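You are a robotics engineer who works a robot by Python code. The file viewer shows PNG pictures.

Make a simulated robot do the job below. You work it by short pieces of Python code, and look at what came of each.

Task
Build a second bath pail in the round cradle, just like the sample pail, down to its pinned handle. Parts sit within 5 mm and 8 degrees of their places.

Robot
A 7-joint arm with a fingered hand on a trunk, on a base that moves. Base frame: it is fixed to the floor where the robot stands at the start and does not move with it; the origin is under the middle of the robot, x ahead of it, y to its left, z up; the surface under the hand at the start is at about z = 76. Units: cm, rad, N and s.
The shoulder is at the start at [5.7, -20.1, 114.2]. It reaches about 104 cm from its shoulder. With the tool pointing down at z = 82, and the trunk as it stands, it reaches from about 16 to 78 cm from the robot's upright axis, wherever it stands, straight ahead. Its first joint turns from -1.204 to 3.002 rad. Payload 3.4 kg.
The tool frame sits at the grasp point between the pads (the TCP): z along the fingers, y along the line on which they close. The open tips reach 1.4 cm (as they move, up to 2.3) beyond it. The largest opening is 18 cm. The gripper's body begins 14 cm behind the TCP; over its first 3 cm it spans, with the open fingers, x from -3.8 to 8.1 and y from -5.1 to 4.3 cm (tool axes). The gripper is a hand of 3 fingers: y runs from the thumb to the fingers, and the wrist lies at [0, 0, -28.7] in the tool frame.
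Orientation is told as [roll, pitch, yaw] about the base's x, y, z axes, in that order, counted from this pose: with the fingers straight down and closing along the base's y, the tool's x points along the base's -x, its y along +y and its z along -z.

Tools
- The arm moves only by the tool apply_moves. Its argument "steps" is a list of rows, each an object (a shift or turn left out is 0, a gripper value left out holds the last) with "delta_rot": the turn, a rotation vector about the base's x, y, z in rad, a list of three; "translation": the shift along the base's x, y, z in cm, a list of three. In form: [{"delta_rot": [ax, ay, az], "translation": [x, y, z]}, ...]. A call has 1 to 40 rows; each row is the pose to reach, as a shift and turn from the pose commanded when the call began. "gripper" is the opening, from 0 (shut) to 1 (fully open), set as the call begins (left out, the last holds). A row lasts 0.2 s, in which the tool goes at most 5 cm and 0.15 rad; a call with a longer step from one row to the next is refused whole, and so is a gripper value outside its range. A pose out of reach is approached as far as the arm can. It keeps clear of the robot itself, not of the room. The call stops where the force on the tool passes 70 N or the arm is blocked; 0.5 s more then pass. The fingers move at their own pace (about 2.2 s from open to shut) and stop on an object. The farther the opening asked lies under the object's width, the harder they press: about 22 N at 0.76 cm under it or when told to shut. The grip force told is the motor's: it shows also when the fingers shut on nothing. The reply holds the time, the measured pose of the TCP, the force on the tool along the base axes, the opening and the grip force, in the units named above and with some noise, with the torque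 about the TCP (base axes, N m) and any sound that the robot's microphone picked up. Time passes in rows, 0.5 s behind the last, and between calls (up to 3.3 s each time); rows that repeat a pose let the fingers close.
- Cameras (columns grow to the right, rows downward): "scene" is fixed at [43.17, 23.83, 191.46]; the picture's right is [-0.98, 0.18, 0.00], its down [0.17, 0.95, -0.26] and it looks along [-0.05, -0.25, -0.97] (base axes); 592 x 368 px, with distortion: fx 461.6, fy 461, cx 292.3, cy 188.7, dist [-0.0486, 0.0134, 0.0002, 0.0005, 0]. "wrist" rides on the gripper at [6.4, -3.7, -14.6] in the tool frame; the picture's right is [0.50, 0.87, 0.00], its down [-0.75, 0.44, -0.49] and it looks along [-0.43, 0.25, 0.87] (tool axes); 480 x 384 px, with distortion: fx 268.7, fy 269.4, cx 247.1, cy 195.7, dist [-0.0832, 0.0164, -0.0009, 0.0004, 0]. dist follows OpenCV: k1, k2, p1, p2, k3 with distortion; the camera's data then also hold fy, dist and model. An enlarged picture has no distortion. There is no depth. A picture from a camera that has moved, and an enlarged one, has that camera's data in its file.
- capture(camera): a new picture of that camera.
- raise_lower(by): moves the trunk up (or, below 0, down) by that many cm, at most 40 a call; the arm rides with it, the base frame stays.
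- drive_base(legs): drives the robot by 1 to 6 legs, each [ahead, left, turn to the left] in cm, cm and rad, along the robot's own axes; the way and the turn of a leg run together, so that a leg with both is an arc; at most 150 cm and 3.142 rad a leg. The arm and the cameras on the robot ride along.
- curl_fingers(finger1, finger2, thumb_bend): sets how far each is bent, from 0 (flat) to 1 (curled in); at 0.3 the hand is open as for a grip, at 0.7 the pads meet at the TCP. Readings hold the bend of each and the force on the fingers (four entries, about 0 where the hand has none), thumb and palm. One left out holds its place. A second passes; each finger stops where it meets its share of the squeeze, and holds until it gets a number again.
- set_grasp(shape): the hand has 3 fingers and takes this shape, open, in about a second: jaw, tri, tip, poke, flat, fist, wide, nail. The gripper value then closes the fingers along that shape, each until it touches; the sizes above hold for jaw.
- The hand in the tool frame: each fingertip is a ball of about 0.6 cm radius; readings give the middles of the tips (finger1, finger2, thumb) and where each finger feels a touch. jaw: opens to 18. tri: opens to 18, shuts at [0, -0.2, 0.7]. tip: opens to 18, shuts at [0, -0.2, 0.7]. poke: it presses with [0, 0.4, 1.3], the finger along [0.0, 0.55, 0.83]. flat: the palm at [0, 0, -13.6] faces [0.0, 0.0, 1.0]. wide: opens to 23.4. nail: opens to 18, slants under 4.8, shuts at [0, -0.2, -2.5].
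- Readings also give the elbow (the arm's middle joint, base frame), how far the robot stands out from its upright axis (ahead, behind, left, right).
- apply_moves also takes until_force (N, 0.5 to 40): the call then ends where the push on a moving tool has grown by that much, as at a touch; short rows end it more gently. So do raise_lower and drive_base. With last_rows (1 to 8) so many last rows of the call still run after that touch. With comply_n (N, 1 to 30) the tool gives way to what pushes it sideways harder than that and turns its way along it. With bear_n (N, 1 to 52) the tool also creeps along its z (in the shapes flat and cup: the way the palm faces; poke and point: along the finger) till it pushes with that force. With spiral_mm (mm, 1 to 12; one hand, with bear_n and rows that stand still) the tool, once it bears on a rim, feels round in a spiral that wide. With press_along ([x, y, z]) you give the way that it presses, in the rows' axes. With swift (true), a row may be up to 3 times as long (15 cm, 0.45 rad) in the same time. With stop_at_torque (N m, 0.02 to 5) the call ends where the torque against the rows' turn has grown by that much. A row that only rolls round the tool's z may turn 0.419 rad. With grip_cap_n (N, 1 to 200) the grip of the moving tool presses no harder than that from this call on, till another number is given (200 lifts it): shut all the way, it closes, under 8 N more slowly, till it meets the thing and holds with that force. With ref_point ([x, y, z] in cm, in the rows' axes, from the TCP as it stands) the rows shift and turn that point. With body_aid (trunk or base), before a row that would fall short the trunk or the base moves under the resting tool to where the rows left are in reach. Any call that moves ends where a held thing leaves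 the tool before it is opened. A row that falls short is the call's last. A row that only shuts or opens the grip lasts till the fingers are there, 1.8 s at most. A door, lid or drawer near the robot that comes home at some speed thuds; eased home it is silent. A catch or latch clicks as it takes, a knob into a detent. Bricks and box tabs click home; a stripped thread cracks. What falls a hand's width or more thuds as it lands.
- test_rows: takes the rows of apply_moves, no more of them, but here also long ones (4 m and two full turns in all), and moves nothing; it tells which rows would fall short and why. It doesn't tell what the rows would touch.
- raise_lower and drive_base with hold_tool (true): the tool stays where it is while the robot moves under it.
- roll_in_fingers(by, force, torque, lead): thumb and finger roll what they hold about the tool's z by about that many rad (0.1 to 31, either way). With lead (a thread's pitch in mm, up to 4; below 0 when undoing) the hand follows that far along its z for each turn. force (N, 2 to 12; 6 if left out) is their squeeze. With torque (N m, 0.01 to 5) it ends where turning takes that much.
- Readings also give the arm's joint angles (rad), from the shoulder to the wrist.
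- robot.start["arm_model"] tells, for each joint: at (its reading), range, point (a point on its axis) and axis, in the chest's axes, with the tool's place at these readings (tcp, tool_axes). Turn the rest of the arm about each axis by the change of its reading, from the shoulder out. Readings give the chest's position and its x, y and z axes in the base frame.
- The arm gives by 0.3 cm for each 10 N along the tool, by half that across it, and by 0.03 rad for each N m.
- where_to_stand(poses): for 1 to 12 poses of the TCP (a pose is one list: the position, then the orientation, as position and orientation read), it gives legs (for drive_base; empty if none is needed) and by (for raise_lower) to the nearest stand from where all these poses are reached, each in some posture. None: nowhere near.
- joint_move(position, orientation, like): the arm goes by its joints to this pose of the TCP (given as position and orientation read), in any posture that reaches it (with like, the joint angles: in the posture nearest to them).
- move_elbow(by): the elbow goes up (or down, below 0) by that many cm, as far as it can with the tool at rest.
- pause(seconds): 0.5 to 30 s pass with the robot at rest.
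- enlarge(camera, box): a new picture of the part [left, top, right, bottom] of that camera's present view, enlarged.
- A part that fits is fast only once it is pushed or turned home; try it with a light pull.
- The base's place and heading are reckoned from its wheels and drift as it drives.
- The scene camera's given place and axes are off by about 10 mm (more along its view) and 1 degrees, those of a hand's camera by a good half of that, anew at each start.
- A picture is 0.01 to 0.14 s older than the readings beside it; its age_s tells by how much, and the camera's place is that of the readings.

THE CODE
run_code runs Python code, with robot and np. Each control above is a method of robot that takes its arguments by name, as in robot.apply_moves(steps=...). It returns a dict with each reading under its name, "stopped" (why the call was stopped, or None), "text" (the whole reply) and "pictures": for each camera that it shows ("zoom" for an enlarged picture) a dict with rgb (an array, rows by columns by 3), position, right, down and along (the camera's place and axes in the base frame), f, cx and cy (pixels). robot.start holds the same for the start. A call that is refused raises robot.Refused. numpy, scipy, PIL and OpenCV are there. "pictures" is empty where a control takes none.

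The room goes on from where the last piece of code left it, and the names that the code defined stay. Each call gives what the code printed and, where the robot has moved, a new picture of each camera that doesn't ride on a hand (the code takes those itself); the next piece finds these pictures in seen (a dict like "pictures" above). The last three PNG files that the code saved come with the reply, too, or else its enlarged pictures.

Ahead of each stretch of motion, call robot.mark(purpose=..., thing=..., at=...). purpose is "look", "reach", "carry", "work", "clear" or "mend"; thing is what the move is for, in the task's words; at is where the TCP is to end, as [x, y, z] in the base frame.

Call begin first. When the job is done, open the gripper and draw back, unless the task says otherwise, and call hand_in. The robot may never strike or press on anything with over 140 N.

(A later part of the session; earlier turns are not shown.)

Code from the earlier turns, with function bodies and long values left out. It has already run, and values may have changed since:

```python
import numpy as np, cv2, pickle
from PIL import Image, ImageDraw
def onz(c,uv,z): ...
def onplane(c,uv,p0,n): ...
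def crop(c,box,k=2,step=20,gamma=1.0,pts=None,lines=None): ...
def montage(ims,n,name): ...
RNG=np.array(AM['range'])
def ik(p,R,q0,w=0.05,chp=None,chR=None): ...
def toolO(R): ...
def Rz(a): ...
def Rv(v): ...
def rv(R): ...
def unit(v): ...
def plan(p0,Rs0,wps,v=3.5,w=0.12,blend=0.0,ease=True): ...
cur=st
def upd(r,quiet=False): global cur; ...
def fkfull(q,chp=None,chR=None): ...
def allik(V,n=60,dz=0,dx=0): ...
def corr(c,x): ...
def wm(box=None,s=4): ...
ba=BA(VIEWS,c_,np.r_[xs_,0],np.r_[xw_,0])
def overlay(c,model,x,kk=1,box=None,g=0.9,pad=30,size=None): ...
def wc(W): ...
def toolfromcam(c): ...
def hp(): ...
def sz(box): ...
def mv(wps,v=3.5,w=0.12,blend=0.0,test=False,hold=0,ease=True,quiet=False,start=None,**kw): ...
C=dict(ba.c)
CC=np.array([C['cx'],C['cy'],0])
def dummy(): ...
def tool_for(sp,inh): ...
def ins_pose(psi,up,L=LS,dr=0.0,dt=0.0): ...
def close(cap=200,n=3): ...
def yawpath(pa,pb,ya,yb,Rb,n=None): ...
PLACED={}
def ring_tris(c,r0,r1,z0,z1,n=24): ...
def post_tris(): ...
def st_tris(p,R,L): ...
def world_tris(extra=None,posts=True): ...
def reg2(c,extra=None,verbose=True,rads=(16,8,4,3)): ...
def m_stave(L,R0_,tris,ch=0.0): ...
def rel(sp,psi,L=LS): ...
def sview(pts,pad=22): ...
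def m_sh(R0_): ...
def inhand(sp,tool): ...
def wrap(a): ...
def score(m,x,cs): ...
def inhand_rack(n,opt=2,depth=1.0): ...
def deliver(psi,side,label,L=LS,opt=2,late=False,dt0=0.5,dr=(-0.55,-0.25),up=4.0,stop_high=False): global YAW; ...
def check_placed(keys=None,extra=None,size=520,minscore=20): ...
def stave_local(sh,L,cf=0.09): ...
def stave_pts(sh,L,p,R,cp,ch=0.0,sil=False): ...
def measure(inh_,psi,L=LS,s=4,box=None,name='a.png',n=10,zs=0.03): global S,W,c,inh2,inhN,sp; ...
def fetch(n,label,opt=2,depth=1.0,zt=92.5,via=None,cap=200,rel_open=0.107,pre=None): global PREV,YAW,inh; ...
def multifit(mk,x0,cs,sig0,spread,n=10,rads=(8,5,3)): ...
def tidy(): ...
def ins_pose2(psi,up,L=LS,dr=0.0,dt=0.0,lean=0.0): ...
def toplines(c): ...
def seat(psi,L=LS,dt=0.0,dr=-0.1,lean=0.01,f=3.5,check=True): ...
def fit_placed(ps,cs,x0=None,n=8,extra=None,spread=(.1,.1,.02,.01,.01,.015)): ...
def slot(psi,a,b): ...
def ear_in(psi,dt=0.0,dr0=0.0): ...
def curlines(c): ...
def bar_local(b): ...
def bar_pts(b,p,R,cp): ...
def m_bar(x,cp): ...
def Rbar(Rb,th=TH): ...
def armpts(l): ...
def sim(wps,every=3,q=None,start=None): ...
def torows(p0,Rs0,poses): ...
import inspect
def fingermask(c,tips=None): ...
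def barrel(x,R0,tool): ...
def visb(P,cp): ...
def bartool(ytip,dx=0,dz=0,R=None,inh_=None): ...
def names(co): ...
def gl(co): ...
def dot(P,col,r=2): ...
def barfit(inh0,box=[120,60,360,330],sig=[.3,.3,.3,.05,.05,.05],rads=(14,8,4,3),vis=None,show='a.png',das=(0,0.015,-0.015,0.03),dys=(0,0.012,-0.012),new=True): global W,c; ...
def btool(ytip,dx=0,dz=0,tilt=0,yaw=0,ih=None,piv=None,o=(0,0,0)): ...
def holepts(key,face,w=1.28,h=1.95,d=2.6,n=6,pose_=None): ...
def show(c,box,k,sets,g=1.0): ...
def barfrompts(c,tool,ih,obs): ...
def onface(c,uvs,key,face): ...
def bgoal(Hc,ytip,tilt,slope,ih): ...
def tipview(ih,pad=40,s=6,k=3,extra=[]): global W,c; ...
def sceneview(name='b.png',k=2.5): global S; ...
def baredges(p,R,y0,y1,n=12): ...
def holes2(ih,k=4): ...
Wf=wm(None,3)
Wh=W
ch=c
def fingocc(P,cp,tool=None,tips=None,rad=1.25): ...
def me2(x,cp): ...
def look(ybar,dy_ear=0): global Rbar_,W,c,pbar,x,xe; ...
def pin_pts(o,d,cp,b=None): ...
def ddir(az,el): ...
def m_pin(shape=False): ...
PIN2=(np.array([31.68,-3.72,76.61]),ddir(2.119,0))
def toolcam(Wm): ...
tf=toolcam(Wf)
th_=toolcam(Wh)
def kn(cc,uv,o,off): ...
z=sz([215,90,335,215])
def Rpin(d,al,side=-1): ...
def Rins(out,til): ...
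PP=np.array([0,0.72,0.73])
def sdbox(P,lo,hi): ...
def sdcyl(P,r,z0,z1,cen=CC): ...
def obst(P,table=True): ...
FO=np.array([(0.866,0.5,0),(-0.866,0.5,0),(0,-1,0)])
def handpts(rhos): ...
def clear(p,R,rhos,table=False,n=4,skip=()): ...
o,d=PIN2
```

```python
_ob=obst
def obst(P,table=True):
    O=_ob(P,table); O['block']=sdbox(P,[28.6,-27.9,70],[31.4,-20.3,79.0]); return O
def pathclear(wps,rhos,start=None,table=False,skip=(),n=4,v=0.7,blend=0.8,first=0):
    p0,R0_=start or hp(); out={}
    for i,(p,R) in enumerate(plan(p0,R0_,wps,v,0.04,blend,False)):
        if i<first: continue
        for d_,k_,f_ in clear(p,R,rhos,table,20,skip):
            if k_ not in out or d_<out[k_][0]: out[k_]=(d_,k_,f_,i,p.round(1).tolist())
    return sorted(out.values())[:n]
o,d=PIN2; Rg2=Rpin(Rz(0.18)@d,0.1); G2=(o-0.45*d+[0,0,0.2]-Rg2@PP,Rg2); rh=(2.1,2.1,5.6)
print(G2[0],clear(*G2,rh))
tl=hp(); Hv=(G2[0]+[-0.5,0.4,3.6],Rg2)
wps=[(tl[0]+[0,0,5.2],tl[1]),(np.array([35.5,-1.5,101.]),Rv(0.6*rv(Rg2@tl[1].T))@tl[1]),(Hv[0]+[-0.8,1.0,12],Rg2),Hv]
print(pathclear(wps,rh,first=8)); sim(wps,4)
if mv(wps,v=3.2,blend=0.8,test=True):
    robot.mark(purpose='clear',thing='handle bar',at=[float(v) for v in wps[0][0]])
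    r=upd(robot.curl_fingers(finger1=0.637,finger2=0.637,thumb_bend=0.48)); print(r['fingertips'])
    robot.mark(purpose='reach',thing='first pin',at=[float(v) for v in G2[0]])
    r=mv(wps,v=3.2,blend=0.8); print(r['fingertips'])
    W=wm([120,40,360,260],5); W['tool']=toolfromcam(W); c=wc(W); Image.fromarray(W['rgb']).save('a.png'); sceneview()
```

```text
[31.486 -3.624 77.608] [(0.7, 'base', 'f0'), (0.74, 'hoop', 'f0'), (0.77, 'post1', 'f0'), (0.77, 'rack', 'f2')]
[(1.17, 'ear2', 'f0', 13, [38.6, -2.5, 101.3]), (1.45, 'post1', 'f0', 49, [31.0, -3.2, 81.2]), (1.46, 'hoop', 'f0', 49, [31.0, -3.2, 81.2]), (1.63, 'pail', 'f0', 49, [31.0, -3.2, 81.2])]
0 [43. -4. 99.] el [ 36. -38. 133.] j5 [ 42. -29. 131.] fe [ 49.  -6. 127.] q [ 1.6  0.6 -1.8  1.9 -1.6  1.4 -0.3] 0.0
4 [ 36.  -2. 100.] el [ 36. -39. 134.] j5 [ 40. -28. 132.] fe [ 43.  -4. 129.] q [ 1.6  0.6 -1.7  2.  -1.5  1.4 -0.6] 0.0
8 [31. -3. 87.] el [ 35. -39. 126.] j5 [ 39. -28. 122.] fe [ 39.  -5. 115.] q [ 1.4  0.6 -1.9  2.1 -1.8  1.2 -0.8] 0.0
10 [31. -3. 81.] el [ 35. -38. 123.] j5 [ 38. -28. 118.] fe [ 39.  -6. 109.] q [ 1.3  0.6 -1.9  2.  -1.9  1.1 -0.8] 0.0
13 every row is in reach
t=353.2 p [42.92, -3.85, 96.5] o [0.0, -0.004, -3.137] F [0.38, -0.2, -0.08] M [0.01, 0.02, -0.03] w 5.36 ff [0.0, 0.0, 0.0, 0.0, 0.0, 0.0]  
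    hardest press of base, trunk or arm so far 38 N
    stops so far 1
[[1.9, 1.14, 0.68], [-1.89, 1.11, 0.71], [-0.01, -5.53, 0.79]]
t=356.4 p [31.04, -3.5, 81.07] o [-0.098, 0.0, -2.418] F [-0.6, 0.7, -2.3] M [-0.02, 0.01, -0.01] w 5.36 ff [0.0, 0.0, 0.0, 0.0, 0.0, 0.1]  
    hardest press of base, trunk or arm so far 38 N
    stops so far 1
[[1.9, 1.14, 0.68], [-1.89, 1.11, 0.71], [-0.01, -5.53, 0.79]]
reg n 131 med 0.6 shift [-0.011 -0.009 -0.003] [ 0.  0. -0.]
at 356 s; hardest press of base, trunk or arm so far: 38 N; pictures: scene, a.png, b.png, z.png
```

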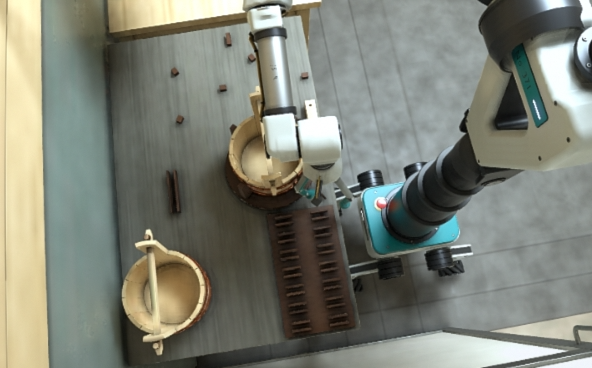

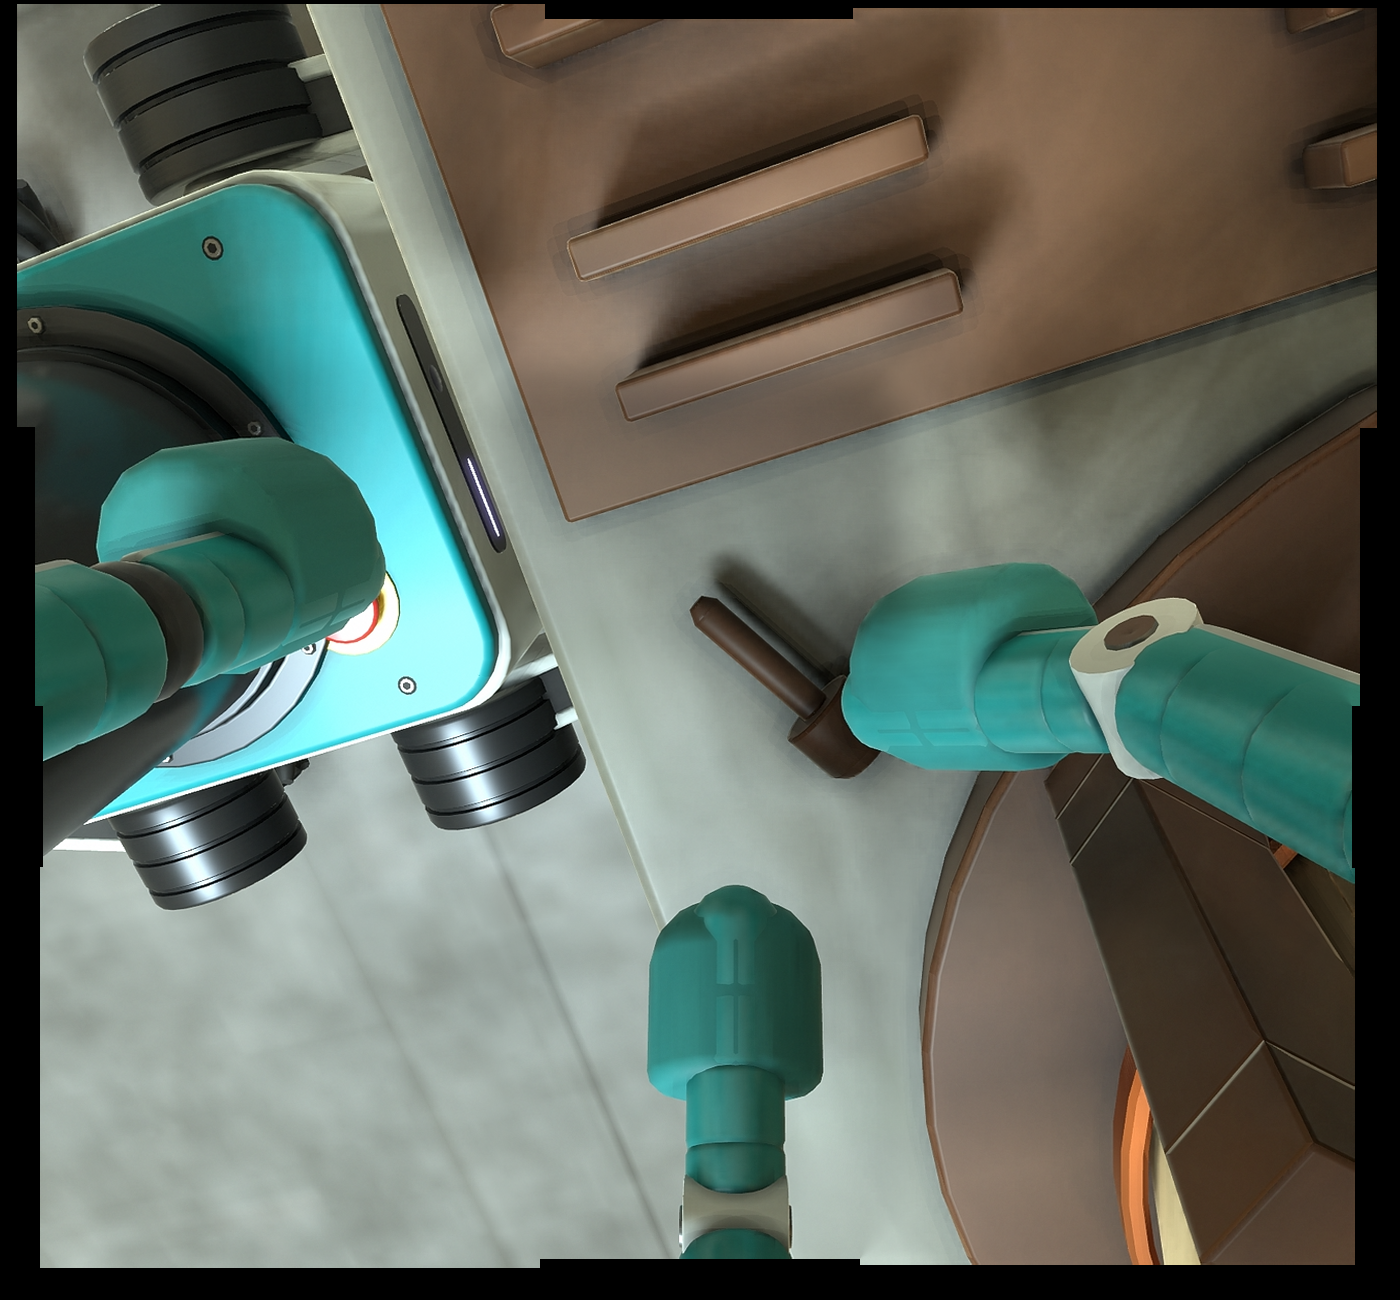

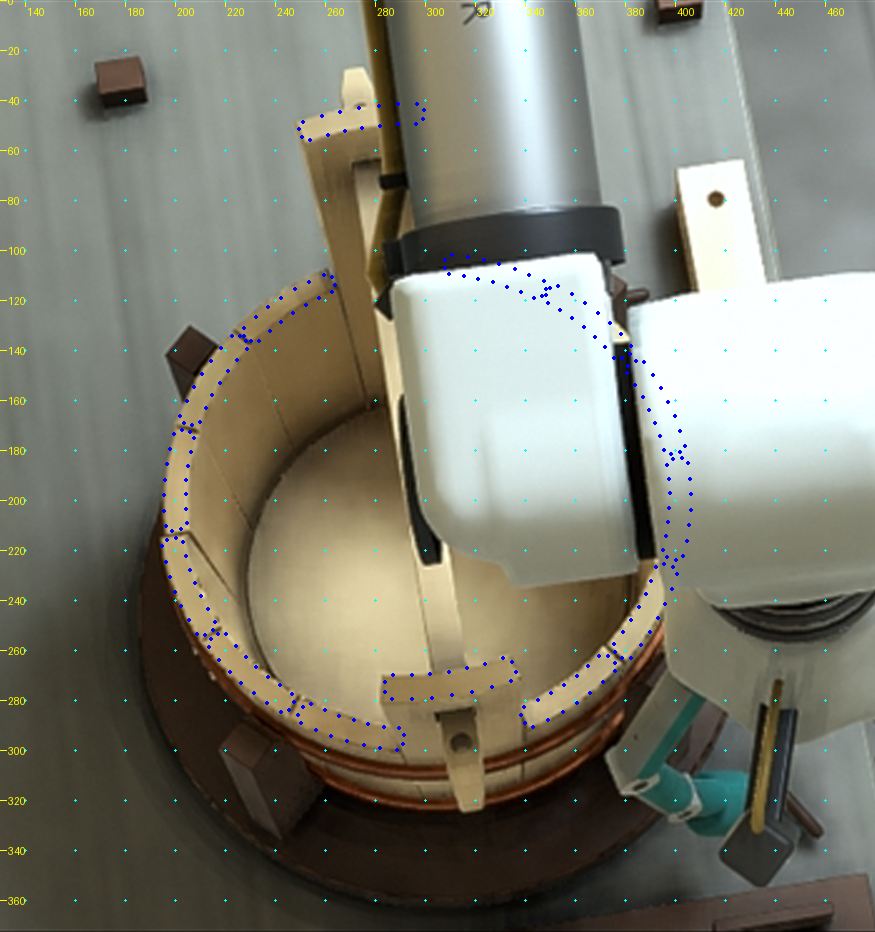

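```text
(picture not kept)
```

```python
def pinfit(o,d,z=None,sig=[.3,.3,.02,.1,.01],occ=True,rads=(14,8,4,3),n=5,sp=[.15,.15,0,.04,0],cc=None,rad=1.15):
    cc=c if cc is None else cc
    def mk():
        m0=m_pin()
        def m(x,cp):
            P,T,V=m0(x,cp); return P,T,V&(hid if occ else True)
        return m
    x0=np.r_[o,np.arctan2(d[1],d[0]),np.arcsin(d[2])]; P=m_pin()(x0,cc['position'])[0]
    hid=~ballocc(P,cc['position'],rad=rad)
    xx=multifit(mk,x0,[cc],sig,np.array(sp),n=n,rads=rads); return xx,mk()
def ballocc(P,cp,rad=1.15):
    tp,tR=W['tool']; hid=np.zeros(len(P),bool); d=P-cp; Ln=np.linalg.norm(d,axis=1); d=d/Ln[:,None]
    for t,o in zip(np.array(cur['fingertips']),FO):
        ax=o*0.77-[0,0,0.64]
        for s_,r_ in ((0,0.62),(0.9,rad),(1.6,rad),(2.6,0.7),(3.5,0.7)):
            Q=tp+tR@(t+s_*ax)-cp; al=d@Q; hid|=(np.linalg.norm(Q-al[:,None]*d,axis=1)<r_+0.03)&(al<Ln+0.3)
    return hid
xp,mp=pinfit(*PIN2); print(xp-np.r_[PIN2[0],2.119,0],W['tool'][0]-Hv[0])
S3=reg2(sview([[53,-16,89],[46,-3,89],[46,-10,79]],10))
montage([overlay(c,mp,xp,size=600,pad=80),show(S3,[130,0,480,S3['rgb'].shape[0]],2.4,[],0.9),crop(ch,[880,200,1220,540],2.2,0,1.3)],3,'a.png'); dummy()
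print({k:np.round(v[0],2).tolist() for k,v in PLACED.items()})
```

```text
scores [28, 28, 28, 28, 28, 28]
[ 0.006  0.106 -0.013  0.001  0.001] [-0.054  0.024 -0.237]
reg n 59 med 0.38 shift [-0.01  -0.002  0.001] [ 0. -0. -0.]
{295.7142857142857: [46.3, -20.29, 89.38], 321.42857142857144: [49.24, -18.07, 89.43], 347.1428571428571: [50.92, -14.67, 89.38], 12.85714285714289: [51.13, -10.85, 89.36], 38.571428571428555: [49.45, -7.43, 89.47], 244.28571428571428: [39.07, -20.24, 89.4], 218.57142857142856: [36.17, -17.95, 89.48], 167.14285714285714: [34.34, -10.8, 89.28], 141.42857142857142: [36.02, -7.36, 89.32], 192.85714285714286: [34.4, -14.56, 89.27], 115.71428571428572: [39.05, -4.99, 89.46], 64.28571428571428: [46.41, -4.98, 89.42], 270.0: [42.74, -22.12, 98.65], 90.0: [42.86, -3.3, 98.65]}
at 356 s; hardest press of base, trunk or arm so far: 38 N; pictures: z.png
```

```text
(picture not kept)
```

View a.png

```text
The path a.png is not an absolute path, it should start with `/`. Maybe you meant /a.png?
```

```python
montage([overlay(c,mp,xp,size=600,pad=80),show(S3,[130,0,480,S3['rgb'].shape[0]],2.0,[],0.9),crop(ch,[880,200,1220,540],2.0,0,1.3)],3,'d.png'); dummy()
```

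```text
at 356 s; hardest press of base, trunk or arm so far: 38 N; pictures: z.png
```

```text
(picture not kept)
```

```python
montage([overlay(c,mp,xp,size=600,pad=80),show(S3,[130,0,480,S3['rgb'].shape[0]],2.0,[],0.9),crop(ch,[880,200,1220,540],2.0,0,1.3)],2,'d.png'); dummy()
```

```text
at 356 s; hardest press of base, trunk or arm so far: 38 N; pictures: d.png, z.png
```

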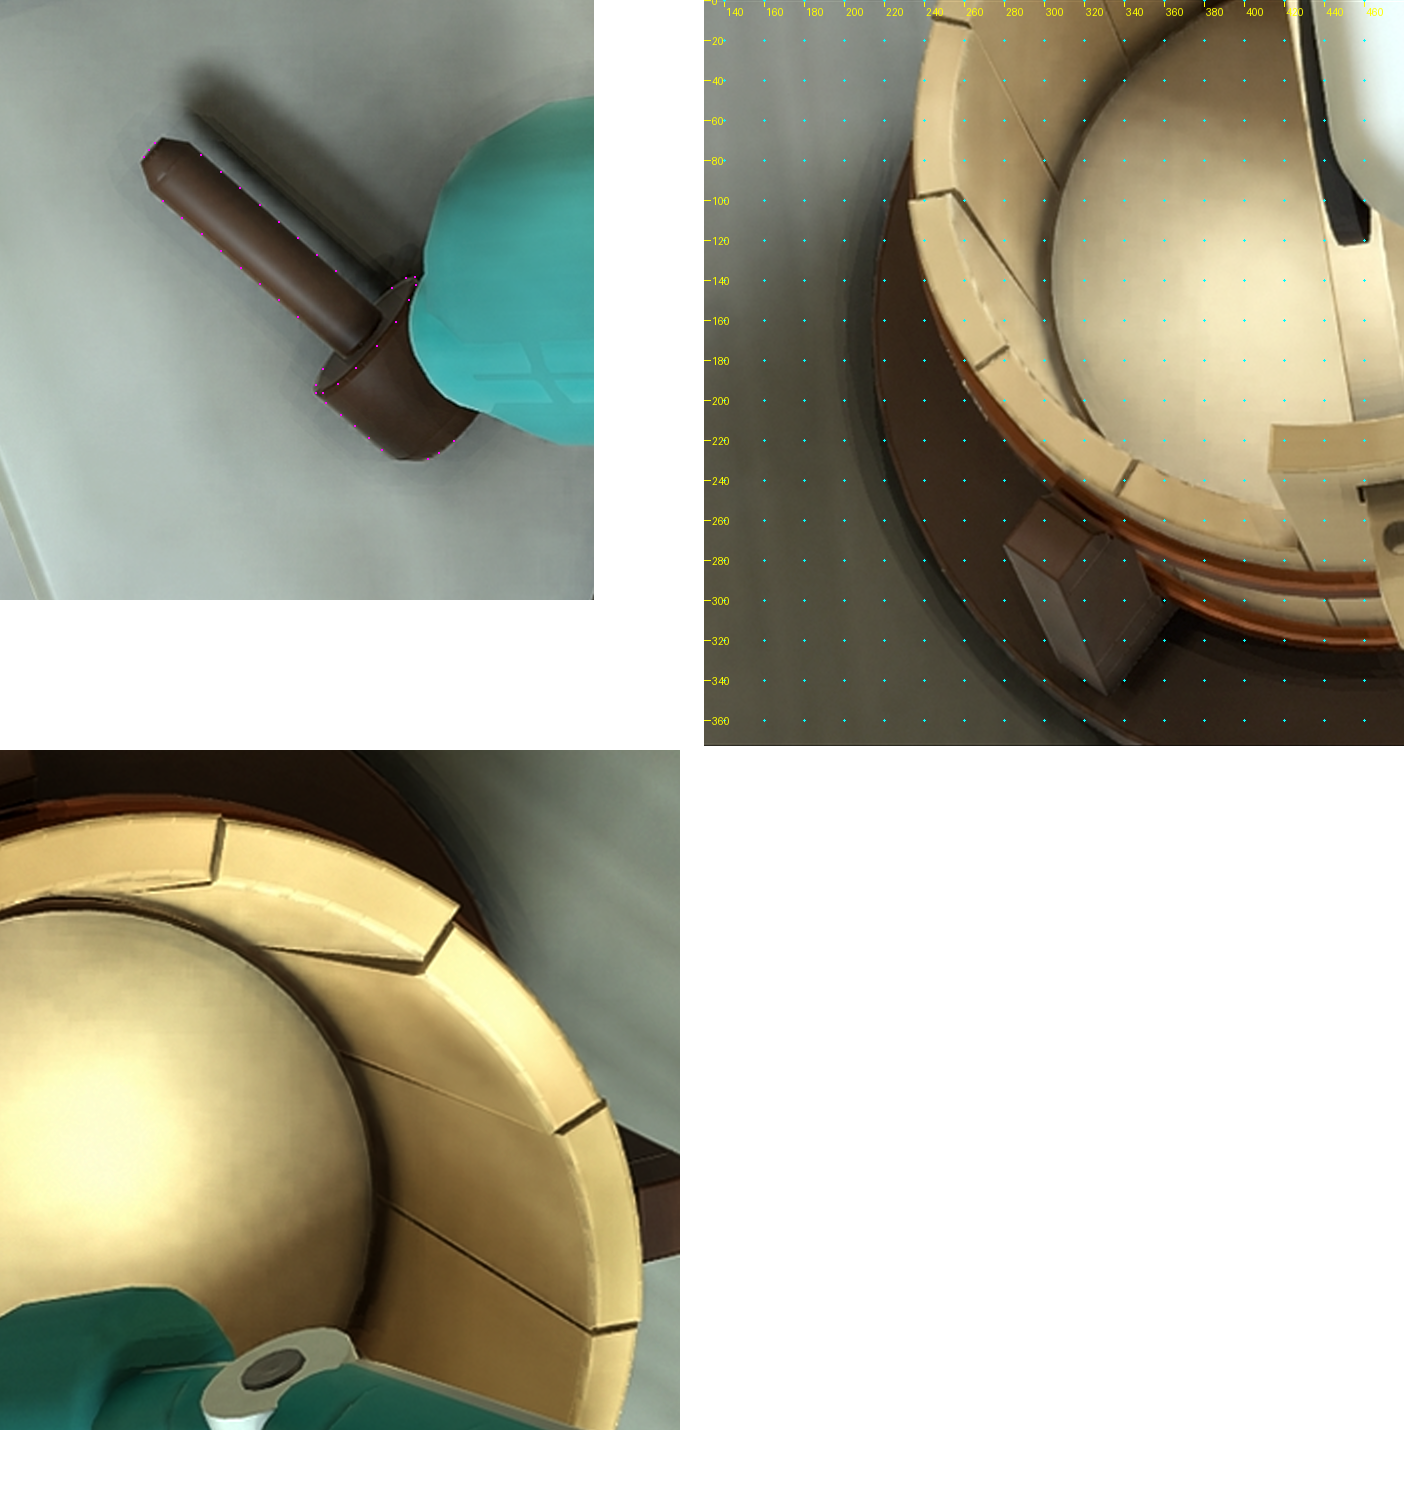

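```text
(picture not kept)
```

```python
o2=xp[:3]; d2=ddir(xp[3],0)
G2=(o2-0.42*d2+[0,0,0.18]-Rg2@PP,Rg2); tl=W['tool']
wps=[(G2[0]+[-0.1,0.1,1.2],Rg2),G2]
r=mv(wps,v=0.9,blend=0.4,start=tl,until_force=3.5,grip_cap_n=10)
def pinview(o,d,box=[150,70,330,230],**kw):
    global W,c
    W=wm(box,6); W['tool']=toolfromcam(W); c=wc(W); xx,mm=pinfit(o,d,**kw); tp,tR=W['tool']; oo=xx[:3]; dd=ddir(xx[3],xx[4])
    print('pin',oo.round(2),dd.round(3),'in tool',((oo-tp)@tR).round(2),(dd@tR).round(3))
    for t in np.array(cur['fingertips'])[:2]:
        v=tp+tR@t-oo; print('   ball: along',round(v@dd,2),'off',(v-(v@dd)*dd).round(2),round(np.linalg.norm(v-(v@dd)*dd),2))
    overlay(c,mm,xx,box=[0,0,c['rgb'].shape[1],c['rgb'].shape[0]]).save('a.png'); dummy(); return oo,dd
o2,d2=pinview(o2,d2); print(W['tool'][0]-G2[0])
```

```text
t=358.3 p [31.81, -3.55, 77.87] o [-0.096, 0.005, -2.408] F [-0.6, -0.2, -0.5] M [0.01, -0.01, 0.02] w 5.36 ff [0.0, 0.0, 0.0, 0.1, 0.1, 0.1]  
    hardest press of base, trunk or arm so far 38 N
    stops so far 1
  scores [31, 31, 31, 31, 31, 31]
pin [31.76 -3.71 76.6 ] [-0.52   0.854 -0.008] in tool [-0.14  0.41  1.18] [ 0.186 -0.977  0.103]
   ball: along -0.39 off [1.83 1.12 0.43] 2.19
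   ball: along -1.06 off [-1.35 -0.82  0.39] 1.63
[0.19  0.093 0.242]
at 358 s; hardest press of base, trunk or arm so far: 38 N; pictures: scene, a.png, z.png
```

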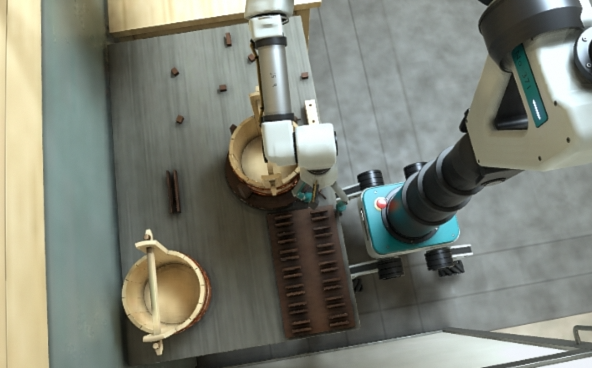

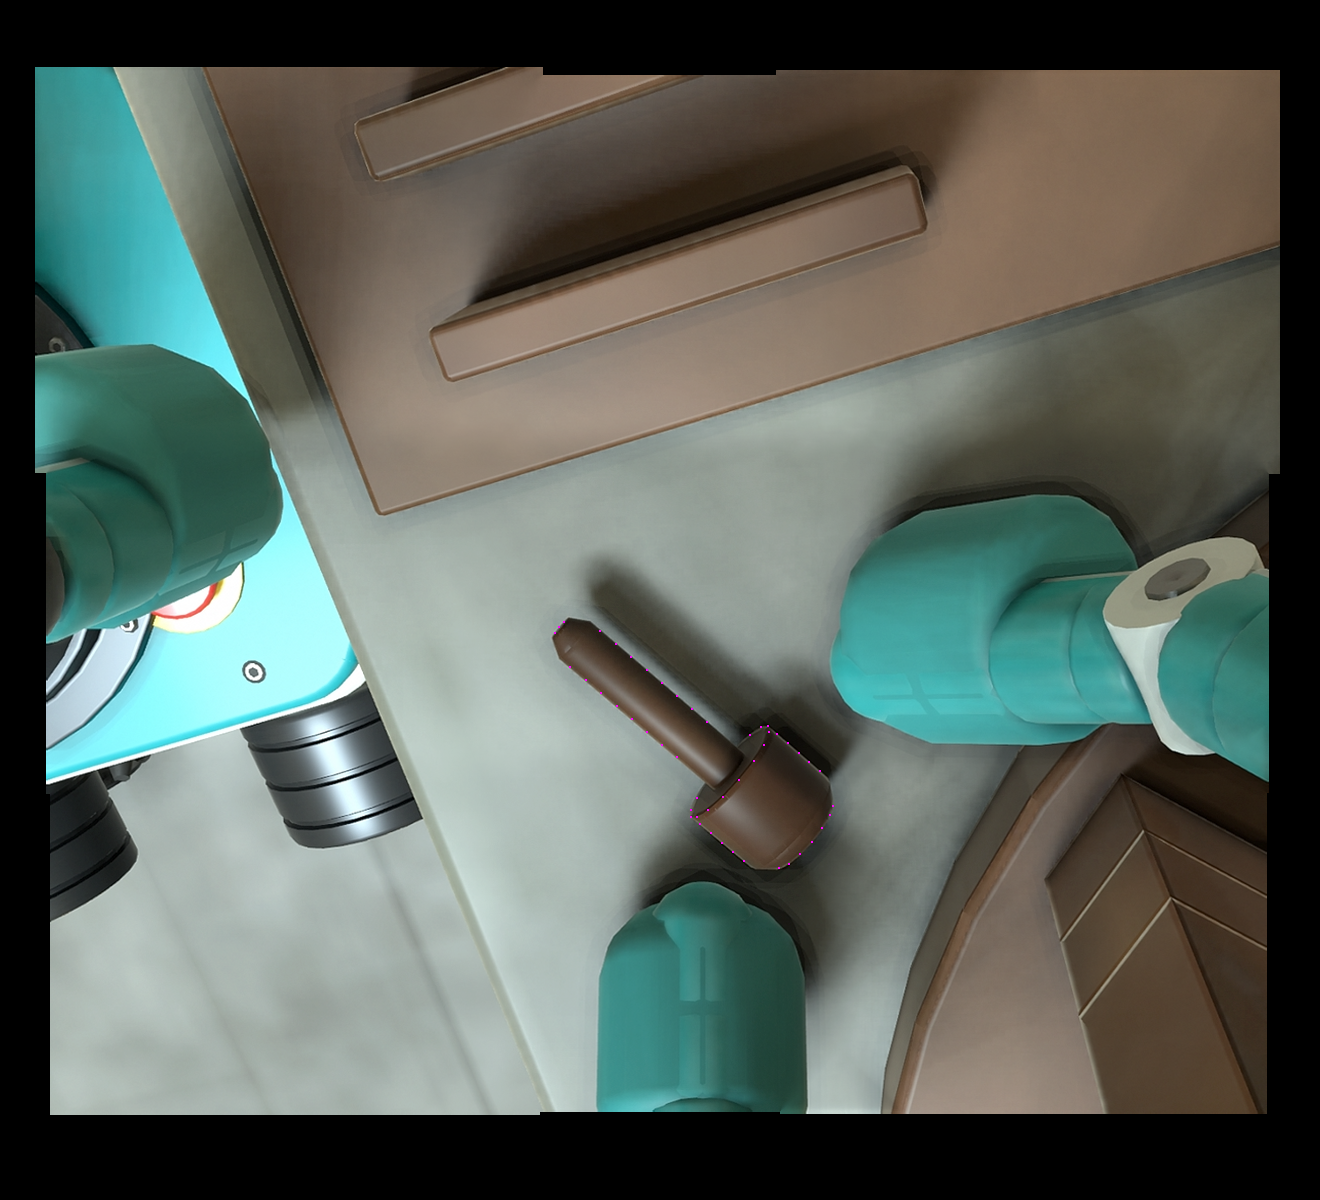

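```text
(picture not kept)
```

```python
tp,tR=W['tool']; dv=tR@np.array([-0.2,0.08,0]); dv[2]=-0.25
r=upd(robot.apply_moves(steps=[{'translation':[float(v) for v in dv*k]} for k in (0.6,1)],until_force=3.5))
r=upd(robot.curl_fingers(finger1=0.71,finger2=0.71)); print(r['fingertips'],r['bend'],r['finger_force'])
o2,d2=pinview(o2,Rz(0.1)@d2,sig=[.3,.3,.05,.15,.05])
```

```text
t=359.0 p [31.73, -3.74, 77.62] o [-0.096, 0.005, -2.41] F [-1.3, 0.0, 0.7] M [0.04, -0.02, 0.03] w 5.36 ff [0.1, 0.0, 0.0, 0.0, 0.0, 0.1]  
    hardest press of base, trunk or arm so far 38 N
    stops so far 1
t=360.4 p [31.72, -3.74, 77.63] o [-0.096, 0.005, -2.408] F [-0.02, -0.09, 0.32] M [0.01, 0.01, -0.03] w 4.59 ff [2.4, 2.4, 0.1, 0.0, 0.0, 0.0]  
    touch [[0.63, 0.36, 0.84], [-0.62, 0.45, 0.95], None]
    hardest press of base, trunk or arm so far 38 N
    stops so far 1
[[1.11, 0.47, 0.8], [-1.09, 0.48, 0.85], [-0.01, -5.53, 0.79]] [0.68, 0.67, 0.48] 2.6
  scores [18, 16, 16, 16, 15, 13]
pin [31.62 -3.56 76.72] [-0.639  0.769  0.004] in tool [-0.    0.15  1.06] [ 0.038 -0.995  0.093]
   ball: along -0.3 off [0.87 0.72 0.24] 1.15
   ball: along -0.39 off [-0.82 -0.69  0.18] 1.09
at 360 s; hardest press of base, trunk or arm so far: 38 N; pictures: scene, a.png, z.png
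```

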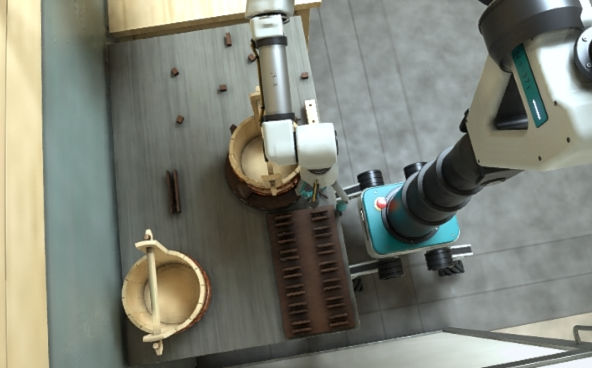

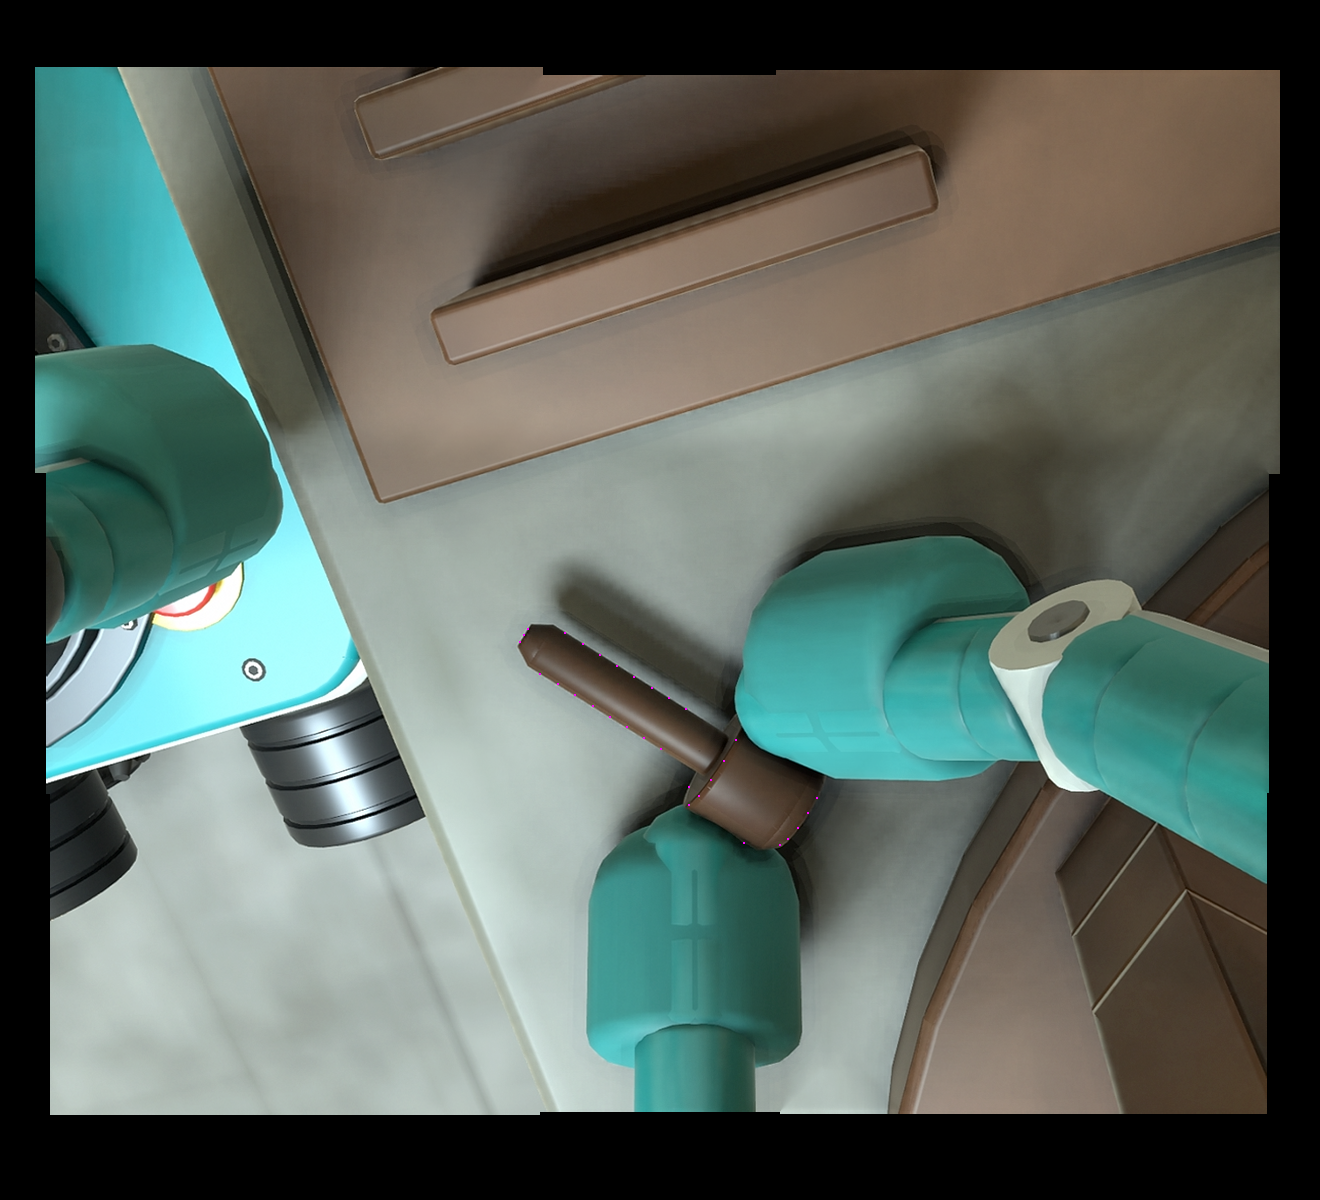

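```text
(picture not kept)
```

```python
tp,tR=W['tool']; pin_in=((o2-tp)@tR,d2@tR)
def armsim(wps,rhos,q=None,start=None,dch=(0,0,0),every=0,skip=(),n=4):
    q=np.array(cur['joint angles'] if q is None else q); p0,R0_=start or hp(); chp=np.array(cur['chest position'])+dch; chR=np.array(cur['chest axes']).T; out={}; ymin=0; q6=0; em=0
    for i,(a_,b_) in enumerate(plan(p0,R0_,wps,2,0.1,0.8,False)):
        q,e=ik(a_,b_,q,chp=chp,chR=chR); pts,axs,fe=fkfull(q,chp,chR); em=max(em,e); q6=max(q6,abs(q[5]))
        P=np.vstack([np.linspace(pts[4],fe,8),[fe,pts[5],pts[3]]]); Rr=np.r_[np.full(8,4.5),5.6,5.4,8]
        for k_,dd in obst(P).items():
            v=float((dd-Rr).min())
            if k_ not in out or v<out[k_][0]: out[k_]=(round(v,1),k_,'arm',i)
        for v,k_,f_ in clear(a_,b_,rhos,False,20,skip):
            if v<out.get(k_,(99,))[0]: out[k_]=(v,k_,f_,i)
        Q=np.vstack([np.linspace(pts[3],pts[4],4),np.linspace(pts[4],fe,6)]); mk_=Q[:,0]>14
        if mk_.any(): ymin=min(ymin,Q[mk_,1].min())
    print('  ',sorted(out.values())[:n],'| ymin(x>14) %.0f q6max %.2f err %.1f'%(ymin,q6,em),'el',pts[3].round(0),'q',q.round(1)); return q
PP=np.array([0,0.47,0.82])
for dch in ((0,0,0),(0,10,0)):
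  for az,pl in ((90,(53,13)),(45,(54,12)),(0,(54,8))):
    dd=ddir(np.radians(az),0); hc=np.r_[pl,76.61]; R1=Rpin(dd,0.1); R2_=Rpin(dd,0.785); Ri=Rins([0,1,0],0.785); pi_=np.array([42.8,-2.05,97.1])-Ri@PP
    wps=[(tp+[-0.5,0.5,5],tR),(np.r_[36,6,87.],tR),(hc+[0,0,6]-R1@PP,R1),(hc+[0,0,0.2]-R1@PP,R1),(hc+[0,0,0.35]-R2_@PP,R2_)]
    print(dch,az); q=armsim(wps,(1.3,1.3,5.5),dch=dch,skip=('base',))
    armsim([(wps[-1][0]+[0,0,8],R2_),(np.array([48,8,101.]),Rv(0.6*rv(Ri@R2_.T))@R2_),(pi_+[0,1,4],Ri),(pi_,Ri)],(1.3,1.3,5.5),q=q,start=wps[-1],dch=dch)
```

```text
(0, 0, 0) 90
   [(-3.5, 'ear1', 'arm', 27), (-1.3, 'bar', 'arm', 27), (-0.2, 'pail', 'arm', 27), (1.17, 'post1', 'f0', 0)] | ymin(x>14) -39 q6max 1.24 err 0.0 el [ 30. -33. 108.] q [ 0.9  0.4 -1.4  1.1 -1.3  0.8 -1.3]
   [(-2.3, 'ear1', 'arm', 0), (0.07, 'ear2', 'f0', 21), (0.11, 'bar', 'f1', 21), (1.7, 'pail', 'arm', 0)] | ymin(x>14) -36 q6max 2.00 err 0.0 el [ 40. -14. 131.] q [ 1.6 -0.1 -2.   1.3 -1.6  2.  -0.2]
(0, 0, 0) 45
   [(-4.66, 'bar', 'palm', 32), (-4.2, 'ear2', 'palm', 32), (0.33, 'sample', 'f2', 24), (1.17, 'pail', 'palm', 32)] | ymin(x>14) -39 q6max 1.24 err 0.0 el [ 32. -35. 112.] q [ 1.   0.5 -1.6  1.6 -2.7  0.7  0.8]
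   [(-4.72, 'bar', 'palm', 0), (-3.62, 'ear2', 'palm', 0), (2.24, 'pail', 'palm', 0), (2.94, 'rails', 'f1', 0)] | ymin(x>14) -36 q6max 2.01 err 0.0 el [ 40. -14. 131.] q [ 1.6 -0.1 -2.   1.3 -1.6  2.  -0.2]
(0, 0, 0) 0
   [(1.17, 'post1', 'f0', 0), (1.24, 'hoop', 'f0', 0), (1.45, 'pail', 'f0', 0), (2.0, 'sample', 'f2', 31)] | ymin(x>14) -39 q6max 1.38 err 0.0 el [ 37. -23. 116.] q [ 1.2  0.2 -1.9  1.6 -2.8  1.4  1.8]
   [(0.07, 'ear2', 'f0', 27), (0.11, 'bar', 'f1', 27), (3.73, 'rails', 'f1', 0), (4.7, 'pail', 'cam', 0)] | ymin(x>14) -25 q6max 2.01 err 0.0 el [ 40. -14. 131.] q [ 1.6 -0.1 -2.   1.3 -1.6  2.  -0.2]
(0, 10, 0) 90
   [(-3.1, 'ear1', 'arm', 27), (-1.6, 'bar', 'arm', 27), (-0.9, 'pail', 'arm', 27), (1.1, 'hoop', 'arm', 27)] | ymin(x>14) -37 q6max 1.19 err 0.0 el [ 28. -30. 110.] q [ 0.9  0.6 -1.4  1.2 -1.2  0.8 -1.4]
   [(-2.0, 'ear1', 'arm', 0), (0.07, 'ear2', 'f0', 21), (0.1, 'bar', 'arm', 0), (1.1, 'pail', 'arm', 0)] | ymin(x>14) -33 q6max 1.96 err 0.0 el [ 41. -13. 133.] q [ 1.6  0.2 -2.   1.6 -1.6  1.9 -0.2]
(0, 10, 0) 45
   [(-4.66, 'bar', 'palm', 32), (-4.2, 'ear2', 'palm', 32), (0.33, 'sample', 'f2', 24), (1.17, 'pail', 'palm', 32)] | ymin(x>14) -37 q6max 1.19 err 0.0 el [ 28. -33. 114.] q [ 1.   0.7 -1.6  1.7 -2.6  0.5  0.6]
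   [(-4.72, 'bar', 'palm', 0), (-3.62, 'ear2', 'palm', 0), (2.24, 'pail', 'palm', 0), (2.94, 'rails', 'f1', 0)] | ymin(x>14) -34 q6max 1.98 err 0.0 el [ 41. -13. 132.] q [ 1.6  0.2 -2.   1.6 -1.7  1.9 -0.2]
(0, 10, 0) 0
   [(1.17, 'post1', 'f0', 0), (1.24, 'hoop', 'f0', 0), (1.45, 'pail', 'f0', 0), (2.0, 'sample', 'f2', 31)] | ymin(x>14) -37 q6max 1.30 err 0.0 el [ 37. -21. 119.] q [ 1.3  0.4 -2.   1.8 -2.9  1.3  1.9]
   [(0.07, 'ear2', 'f0', 27), (0.11, 'bar', 'f1', 27), (3.73, 'rails', 'f1', 0), (4.7, 'pail', 'cam', 0)] | ymin(x>14) -23 q6max 1.88 err 0.0 el [ 41. -12. 135.] q [ 1.7  0.1 -2.1  1.6 -1.6  1.8 -0.2]
at 360 s; hardest press of base, trunk or arm so far: 38 N; pictures: none, as the robot has not moved
```

```python
Ri=Rins([0,1,0],0.785); pi_=np.array([42.8,-2.05,98.1])-Ri@PP
for dch in ((0,0,0),(0,10,0),(0,10,8)):
  for az,pl in ((90,(51.5,24)),(80,(51.5,24)),(15,(53,16)),(-15,(54,6)),(-40,(55,2))):
    dd=ddir(np.radians(az),0); hc=np.r_[pl,76.61]; R1=Rpin(dd,0.1); R2_=Rpin(dd,0.785)
    wps=[(tp+[-0.5,0.5,5],tR),(np.r_[36,6,87.],tR),(hc+[0,0,6]-R1@PP,R1),(hc+[0,0,0.2]-R1@PP,R1),(hc+[0,0,0.35]-R2_@PP,R2_)]
    print(dch,az); q=armsim(wps,(1.3,1.3,5.5),dch=dch,skip=('base','post1','hoop','pail'),n=3)
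    armsim([(wps[-1][0]+[0,0,8],R2_),(np.array([48,8,101.]),Rv(0.6*rv(Ri@R2_.T))@R2_),(pi_+[0,1,4],Ri),(pi_,Ri)],(1.3,1.3,5.5),q=q,start=wps[-1],dch=dch,n=3)
```

```text
(0, 0, 0) 90
   [(-1.4, 'bar', 'arm', 29), (-0.3, 'ear1', 'arm', 29), (0.7, 'ear2', 'arm', 28)] | ymin(x>14) -39 q6max 1.24 err 0.0 el [ 32. -25. 108.] q [ 0.9  0.2 -1.4  1.  -1.4  0.7 -1.1]
   [(0.07, 'ear2', 'f0', 23), (0.3, 'bar', 'arm', 0), (0.6, 'ear1', 'arm', 0)] | ymin(x>14) -28 q6max 2.01 err 0.0 el [ 40. -14. 132.] q [ 1.6 -0.1 -2.   1.3 -1.6  2.  -0.2]
(0, 0, 0) 80
   [(-1.1, 'bar', 'arm', 29), (-0.5, 'ear2', 'arm', 29), (0.2, 'ear1', 'arm', 29)] | ymin(x>14) -39 q6max 1.24 err 0.0 el [ 32. -27. 109.] q [ 0.9  0.3 -1.5  1.2 -1.6  0.5 -0.8]
   [(-0.1, 'ear2', 'arm', 0), (0.7, 'bar', 'arm', 0), (1.5, 'ear1', 'arm', 0)] | ymin(x>14) -29 q6max 2.00 err 0.0 el [ 40. -14. 132.] q [ 1.6 -0.1 -2.   1.3 -1.6  2.  -0.2]
(0, 0, 0) 15
   [(-0.69, 'sample', 'f2', 29), (1.03, 'rails', 'f1', 38), (2.06, 'rack', 'f1', 38)] | ymin(x>14) -39 q6max 1.29 err 0.0 el [ 37. -21. 115.] q [ 1.2  0.1 -1.9  1.6 -2.9  1.2  1.7]
   [(0.07, 'ear2', 'f0', 25), (1.03, 'bar', 'f1', 25), (2.67, 'rails', 'f1', 0)] | ymin(x>14) -23 q6max 2.01 err 0.0 el [ 40. -14. 132.] q [ 1.6 -0.1 -2.   1.3 -1.6  2.  -0.2]
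(0, 0, 0) -15
   [(1.58, 'rails', 'f0', 43), (2.04, 'bar', 'cam', 42), (2.17, 'ear2', 'palm', 4)] | ymin(x>14) -39 q6max 1.52 err 0.0 el [ 37. -20. 116.] q [ 1.2  0.1 -1.9  1.5 -2.7  1.5  2. ]
   [(0.07, 'ear2', 'f0', 28), (0.15, 'bar', 'cam', 1), (3.21, 'rails', 'f0', 0)] | ymin(x>14) -22 q6max 2.01 err 0.0 el [ 40. -14. 132.] q [ 1.6 -0.1 -2.   1.3 -1.6  2.  -0.2]
(0, 0, 0) -40
   [(0.93, 'bar', 'f0', 16), (0.93, 'ear2', 'f0', 23), (1.97, 'rails', 'f0', 47)] | ymin(x>14) -39 q6max 1.64 err 0.0 el [ 37. -16. 117.] q [ 1.2 -0.  -1.9  1.3 -2.5  1.6  2.2]
   [(0.07, 'ear2', 'f0', 31), (0.7, 'bar', 'cam', 1), (3.49, 'rails', 'f0', 0)] | ymin(x>14) -18 q6max 2.01 err 0.0 el [ 40. -14. 132.] q [ 1.6 -0.1 -2.   1.3 -1.6  2.  -0.2]
(0, 10, 0) 90
   [(-1.6, 'bar', 'arm', 29), (-0.0, 'ear2', 'arm', 29), (1.2, 'ear1', 'arm', 29)] | ymin(x>14) -37 q6max 1.19 err 0.0 el [ 30. -23. 109.] q [ 0.9  0.4 -1.4  1.2 -1.3  0.7 -1.2]
   [(-0.0, 'bar', 'arm', 0), (0.07, 'ear2', 'f0', 23), (1.9, 'ear1', 'arm', 0)] | ymin(x>14) -27 q6max 1.97 err 0.0 el [ 41. -13. 133.] q [ 1.6  0.2 -2.   1.6 -1.6  1.9 -0.2]
(0, 10, 0) 80
   [(-1.7, 'bar', 'arm', 29), (-1.6, 'ear2', 'arm', 29), (1.22, 'rails', 'f1', 29)] | ymin(x>14) -37 q6max 1.19 err 0.0 el [ 30. -25. 110.] q [ 0.9  0.5 -1.5  1.3 -1.5  0.5 -0.9]
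   [(-1.2, 'ear2', 'arm', 0), (-0.1, 'bar', 'arm', 0), (2.41, 'rails', 'f1', 0)] | ymin(x>14) -28 q6max 1.96 err 0.0 el [ 41. -13. 134.] q [ 1.7  0.2 -2.   1.6 -1.6  1.9 -0.2]
(0, 10, 0) 15
   [(-0.69, 'sample', 'f2', 29), (1.03, 'rails', 'f1', 38), (2.06, 'rack', 'f1', 38)] | ymin(x>14) -37 q6max 1.25 err 0.0 el [ 39. -17. 121.] q [ 1.3  0.2 -2.1  1.8 -2.9  1.1  1.9]
   [(0.07, 'ear2', 'f0', 25), (1.03, 'bar', 'f1', 25), (2.67, 'rails', 'f1', 0)] | ymin(x>14) -19 q6max 1.76 err 0.0 el [ 40. -10. 139.] q [ 1.8  0.1 -2.2  1.6 -1.4  1.7 -0.2]
(0, 10, 0) -15
   [(1.58, 'rails', 'f0', 43), (2.04, 'bar', 'cam', 42), (2.17, 'ear2', 'palm', 4)] | ymin(x>14) -37 q6max 1.49 err 0.0 el [ 36. -20. 116.] q [ 1.2  0.3 -1.9  1.7 -2.8  1.5  2. ]
   [(0.07, 'ear2', 'f0', 28), (0.15, 'bar', 'cam', 1), (3.21, 'rails', 'f0', 0)] | ymin(x>14) -22 q6max 2.01 err 0.0 el [ 41. -14. 132.] q [ 1.6  0.2 -2.   1.6 -1.7  2.  -0.2]
(0, 10, 0) -40
   [(0.93, 'bar', 'f0', 16), (0.93, 'ear2', 'f0', 23), (1.97, 'rails', 'f0', 47)] | ymin(x>14) -37 q6max 1.62 err 0.0 el [ 38. -15. 118.] q [ 1.2  0.2 -1.9  1.5 -2.6  1.6  2.3]
   [(0.07, 'ear2', 'f0', 31), (0.7, 'bar', 'cam', 1), (3.49, 'rails', 'f0', 0)] | ymin(x>14) -17 q6max 2.01 err 0.0 el [ 41. -14. 133.] q [ 1.6  0.2 -2.   1.6 -1.7  2.  -0.2]
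(0, 10, 8) 90
   [(-1.9, 'bar', 'arm', 29), (-1.7, 'ear2', 'arm', 29), (1.6, 'pail', 'arm', 29)] | ymin(x>14) -35 q6max 1.11 err 0.0 el [ 28. -19. 112.] q [ 0.7  0.3 -1.4  1.  -1.3  0.7 -1.5]
   [(-1.2, 'ear2', 'arm', 0), (-0.3, 'bar', 'arm', 0), (2.99, 'rack', 'f1', 0)] | ymin(x>14) -25 q6max 1.94 err 0.0 el [ 40. -13. 135.] q [ 1.5  0.1 -2.   1.5 -1.8  1.9 -0.2]
(0, 10, 8) 80
   [(-3.4, 'ear2', 'arm', 29), (-2.5, 'bar', 'arm', 29), (0.8, 'pail', 'arm', 29)] | ymin(x>14) -35 q6max 1.11 err 0.0 el [ 27. -21. 112.] q [ 0.7  0.4 -1.4  1.1 -1.4  0.5 -1.2]
   [(-2.9, 'ear2', 'arm', 0), (-1.1, 'bar', 'arm', 0), (2.41, 'rails', 'f1', 0)] | ymin(x>14) -26 q6max 1.94 err 0.0 el [ 40. -13. 135.] q [ 1.5  0.1 -2.   1.5 -1.8  1.9 -0.2]
(0, 10, 8) 15
   [(-0.69, 'sample', 'f2', 29), (1.03, 'rails', 'f1', 38), (2.06, 'rack', 'f1', 38)] | ymin(x>14) -35 q6max 1.18 err 0.0 el [ 39.  -5. 130.] q [ 1.4 -0.1 -2.5  1.6 -2.9  1.   2.3]
   [(0.07, 'ear2', 'f0', 25), (1.03, 'bar', 'f1', 25), (2.67, 'rails', 'f1', 0)] | ymin(x>14) -8 q6max 1.41 err 0.0 el [ 39.  -2. 147.] q [ 1.9 -0.2 -2.6  1.5 -1.2  1.4 -0.2]
(0, 10, 8) -15
   [(1.58, 'rails', 'f0', 43), (2.04, 'bar', 'cam', 42), (2.17, 'ear2', 'palm', 4)] | ymin(x>14) -35 q6max 1.36 err 0.0 el [ 35. -16. 121.] q [ 1.1  0.2 -2.   1.5 -2.9  1.4  2.1]
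   [(0.07, 'ear2', 'f0', 28), (0.15, 'bar', 'cam', 1), (3.21, 'rails', 'f0', 0)] | ymin(x>14) -19 q6max 1.85 err 0.0 el [ 41. -11. 137.] q [ 1.6  0.1 -2.1  1.5 -1.7  1.8 -0.2]
(0, 10, 8) -40
   [(0.93, 'bar', 'f0', 16), (0.93, 'ear2', 'f0', 23), (1.97, 'rails', 'f0', 47)] | ymin(x>14) -35 q6max 1.53 err 0.0 el [ 35. -14. 119.] q [ 1.   0.2 -1.9  1.3 -2.7  1.5  2.2]
   [(0.07, 'ear2', 'f0', 31), (0.7, 'bar', 'cam', 1), (3.49, 'rails', 'f0', 0)] | ymin(x>14) -17 q6max 1.97 err 0.0 el [ 40. -13. 134.] q [ 1.5  0.2 -2.   1.5 -1.8  1.9 -0.2]
at 360 s; hardest press of base, trunk or arm so far: 38 N; pictures: none, as the robot has not moved
```

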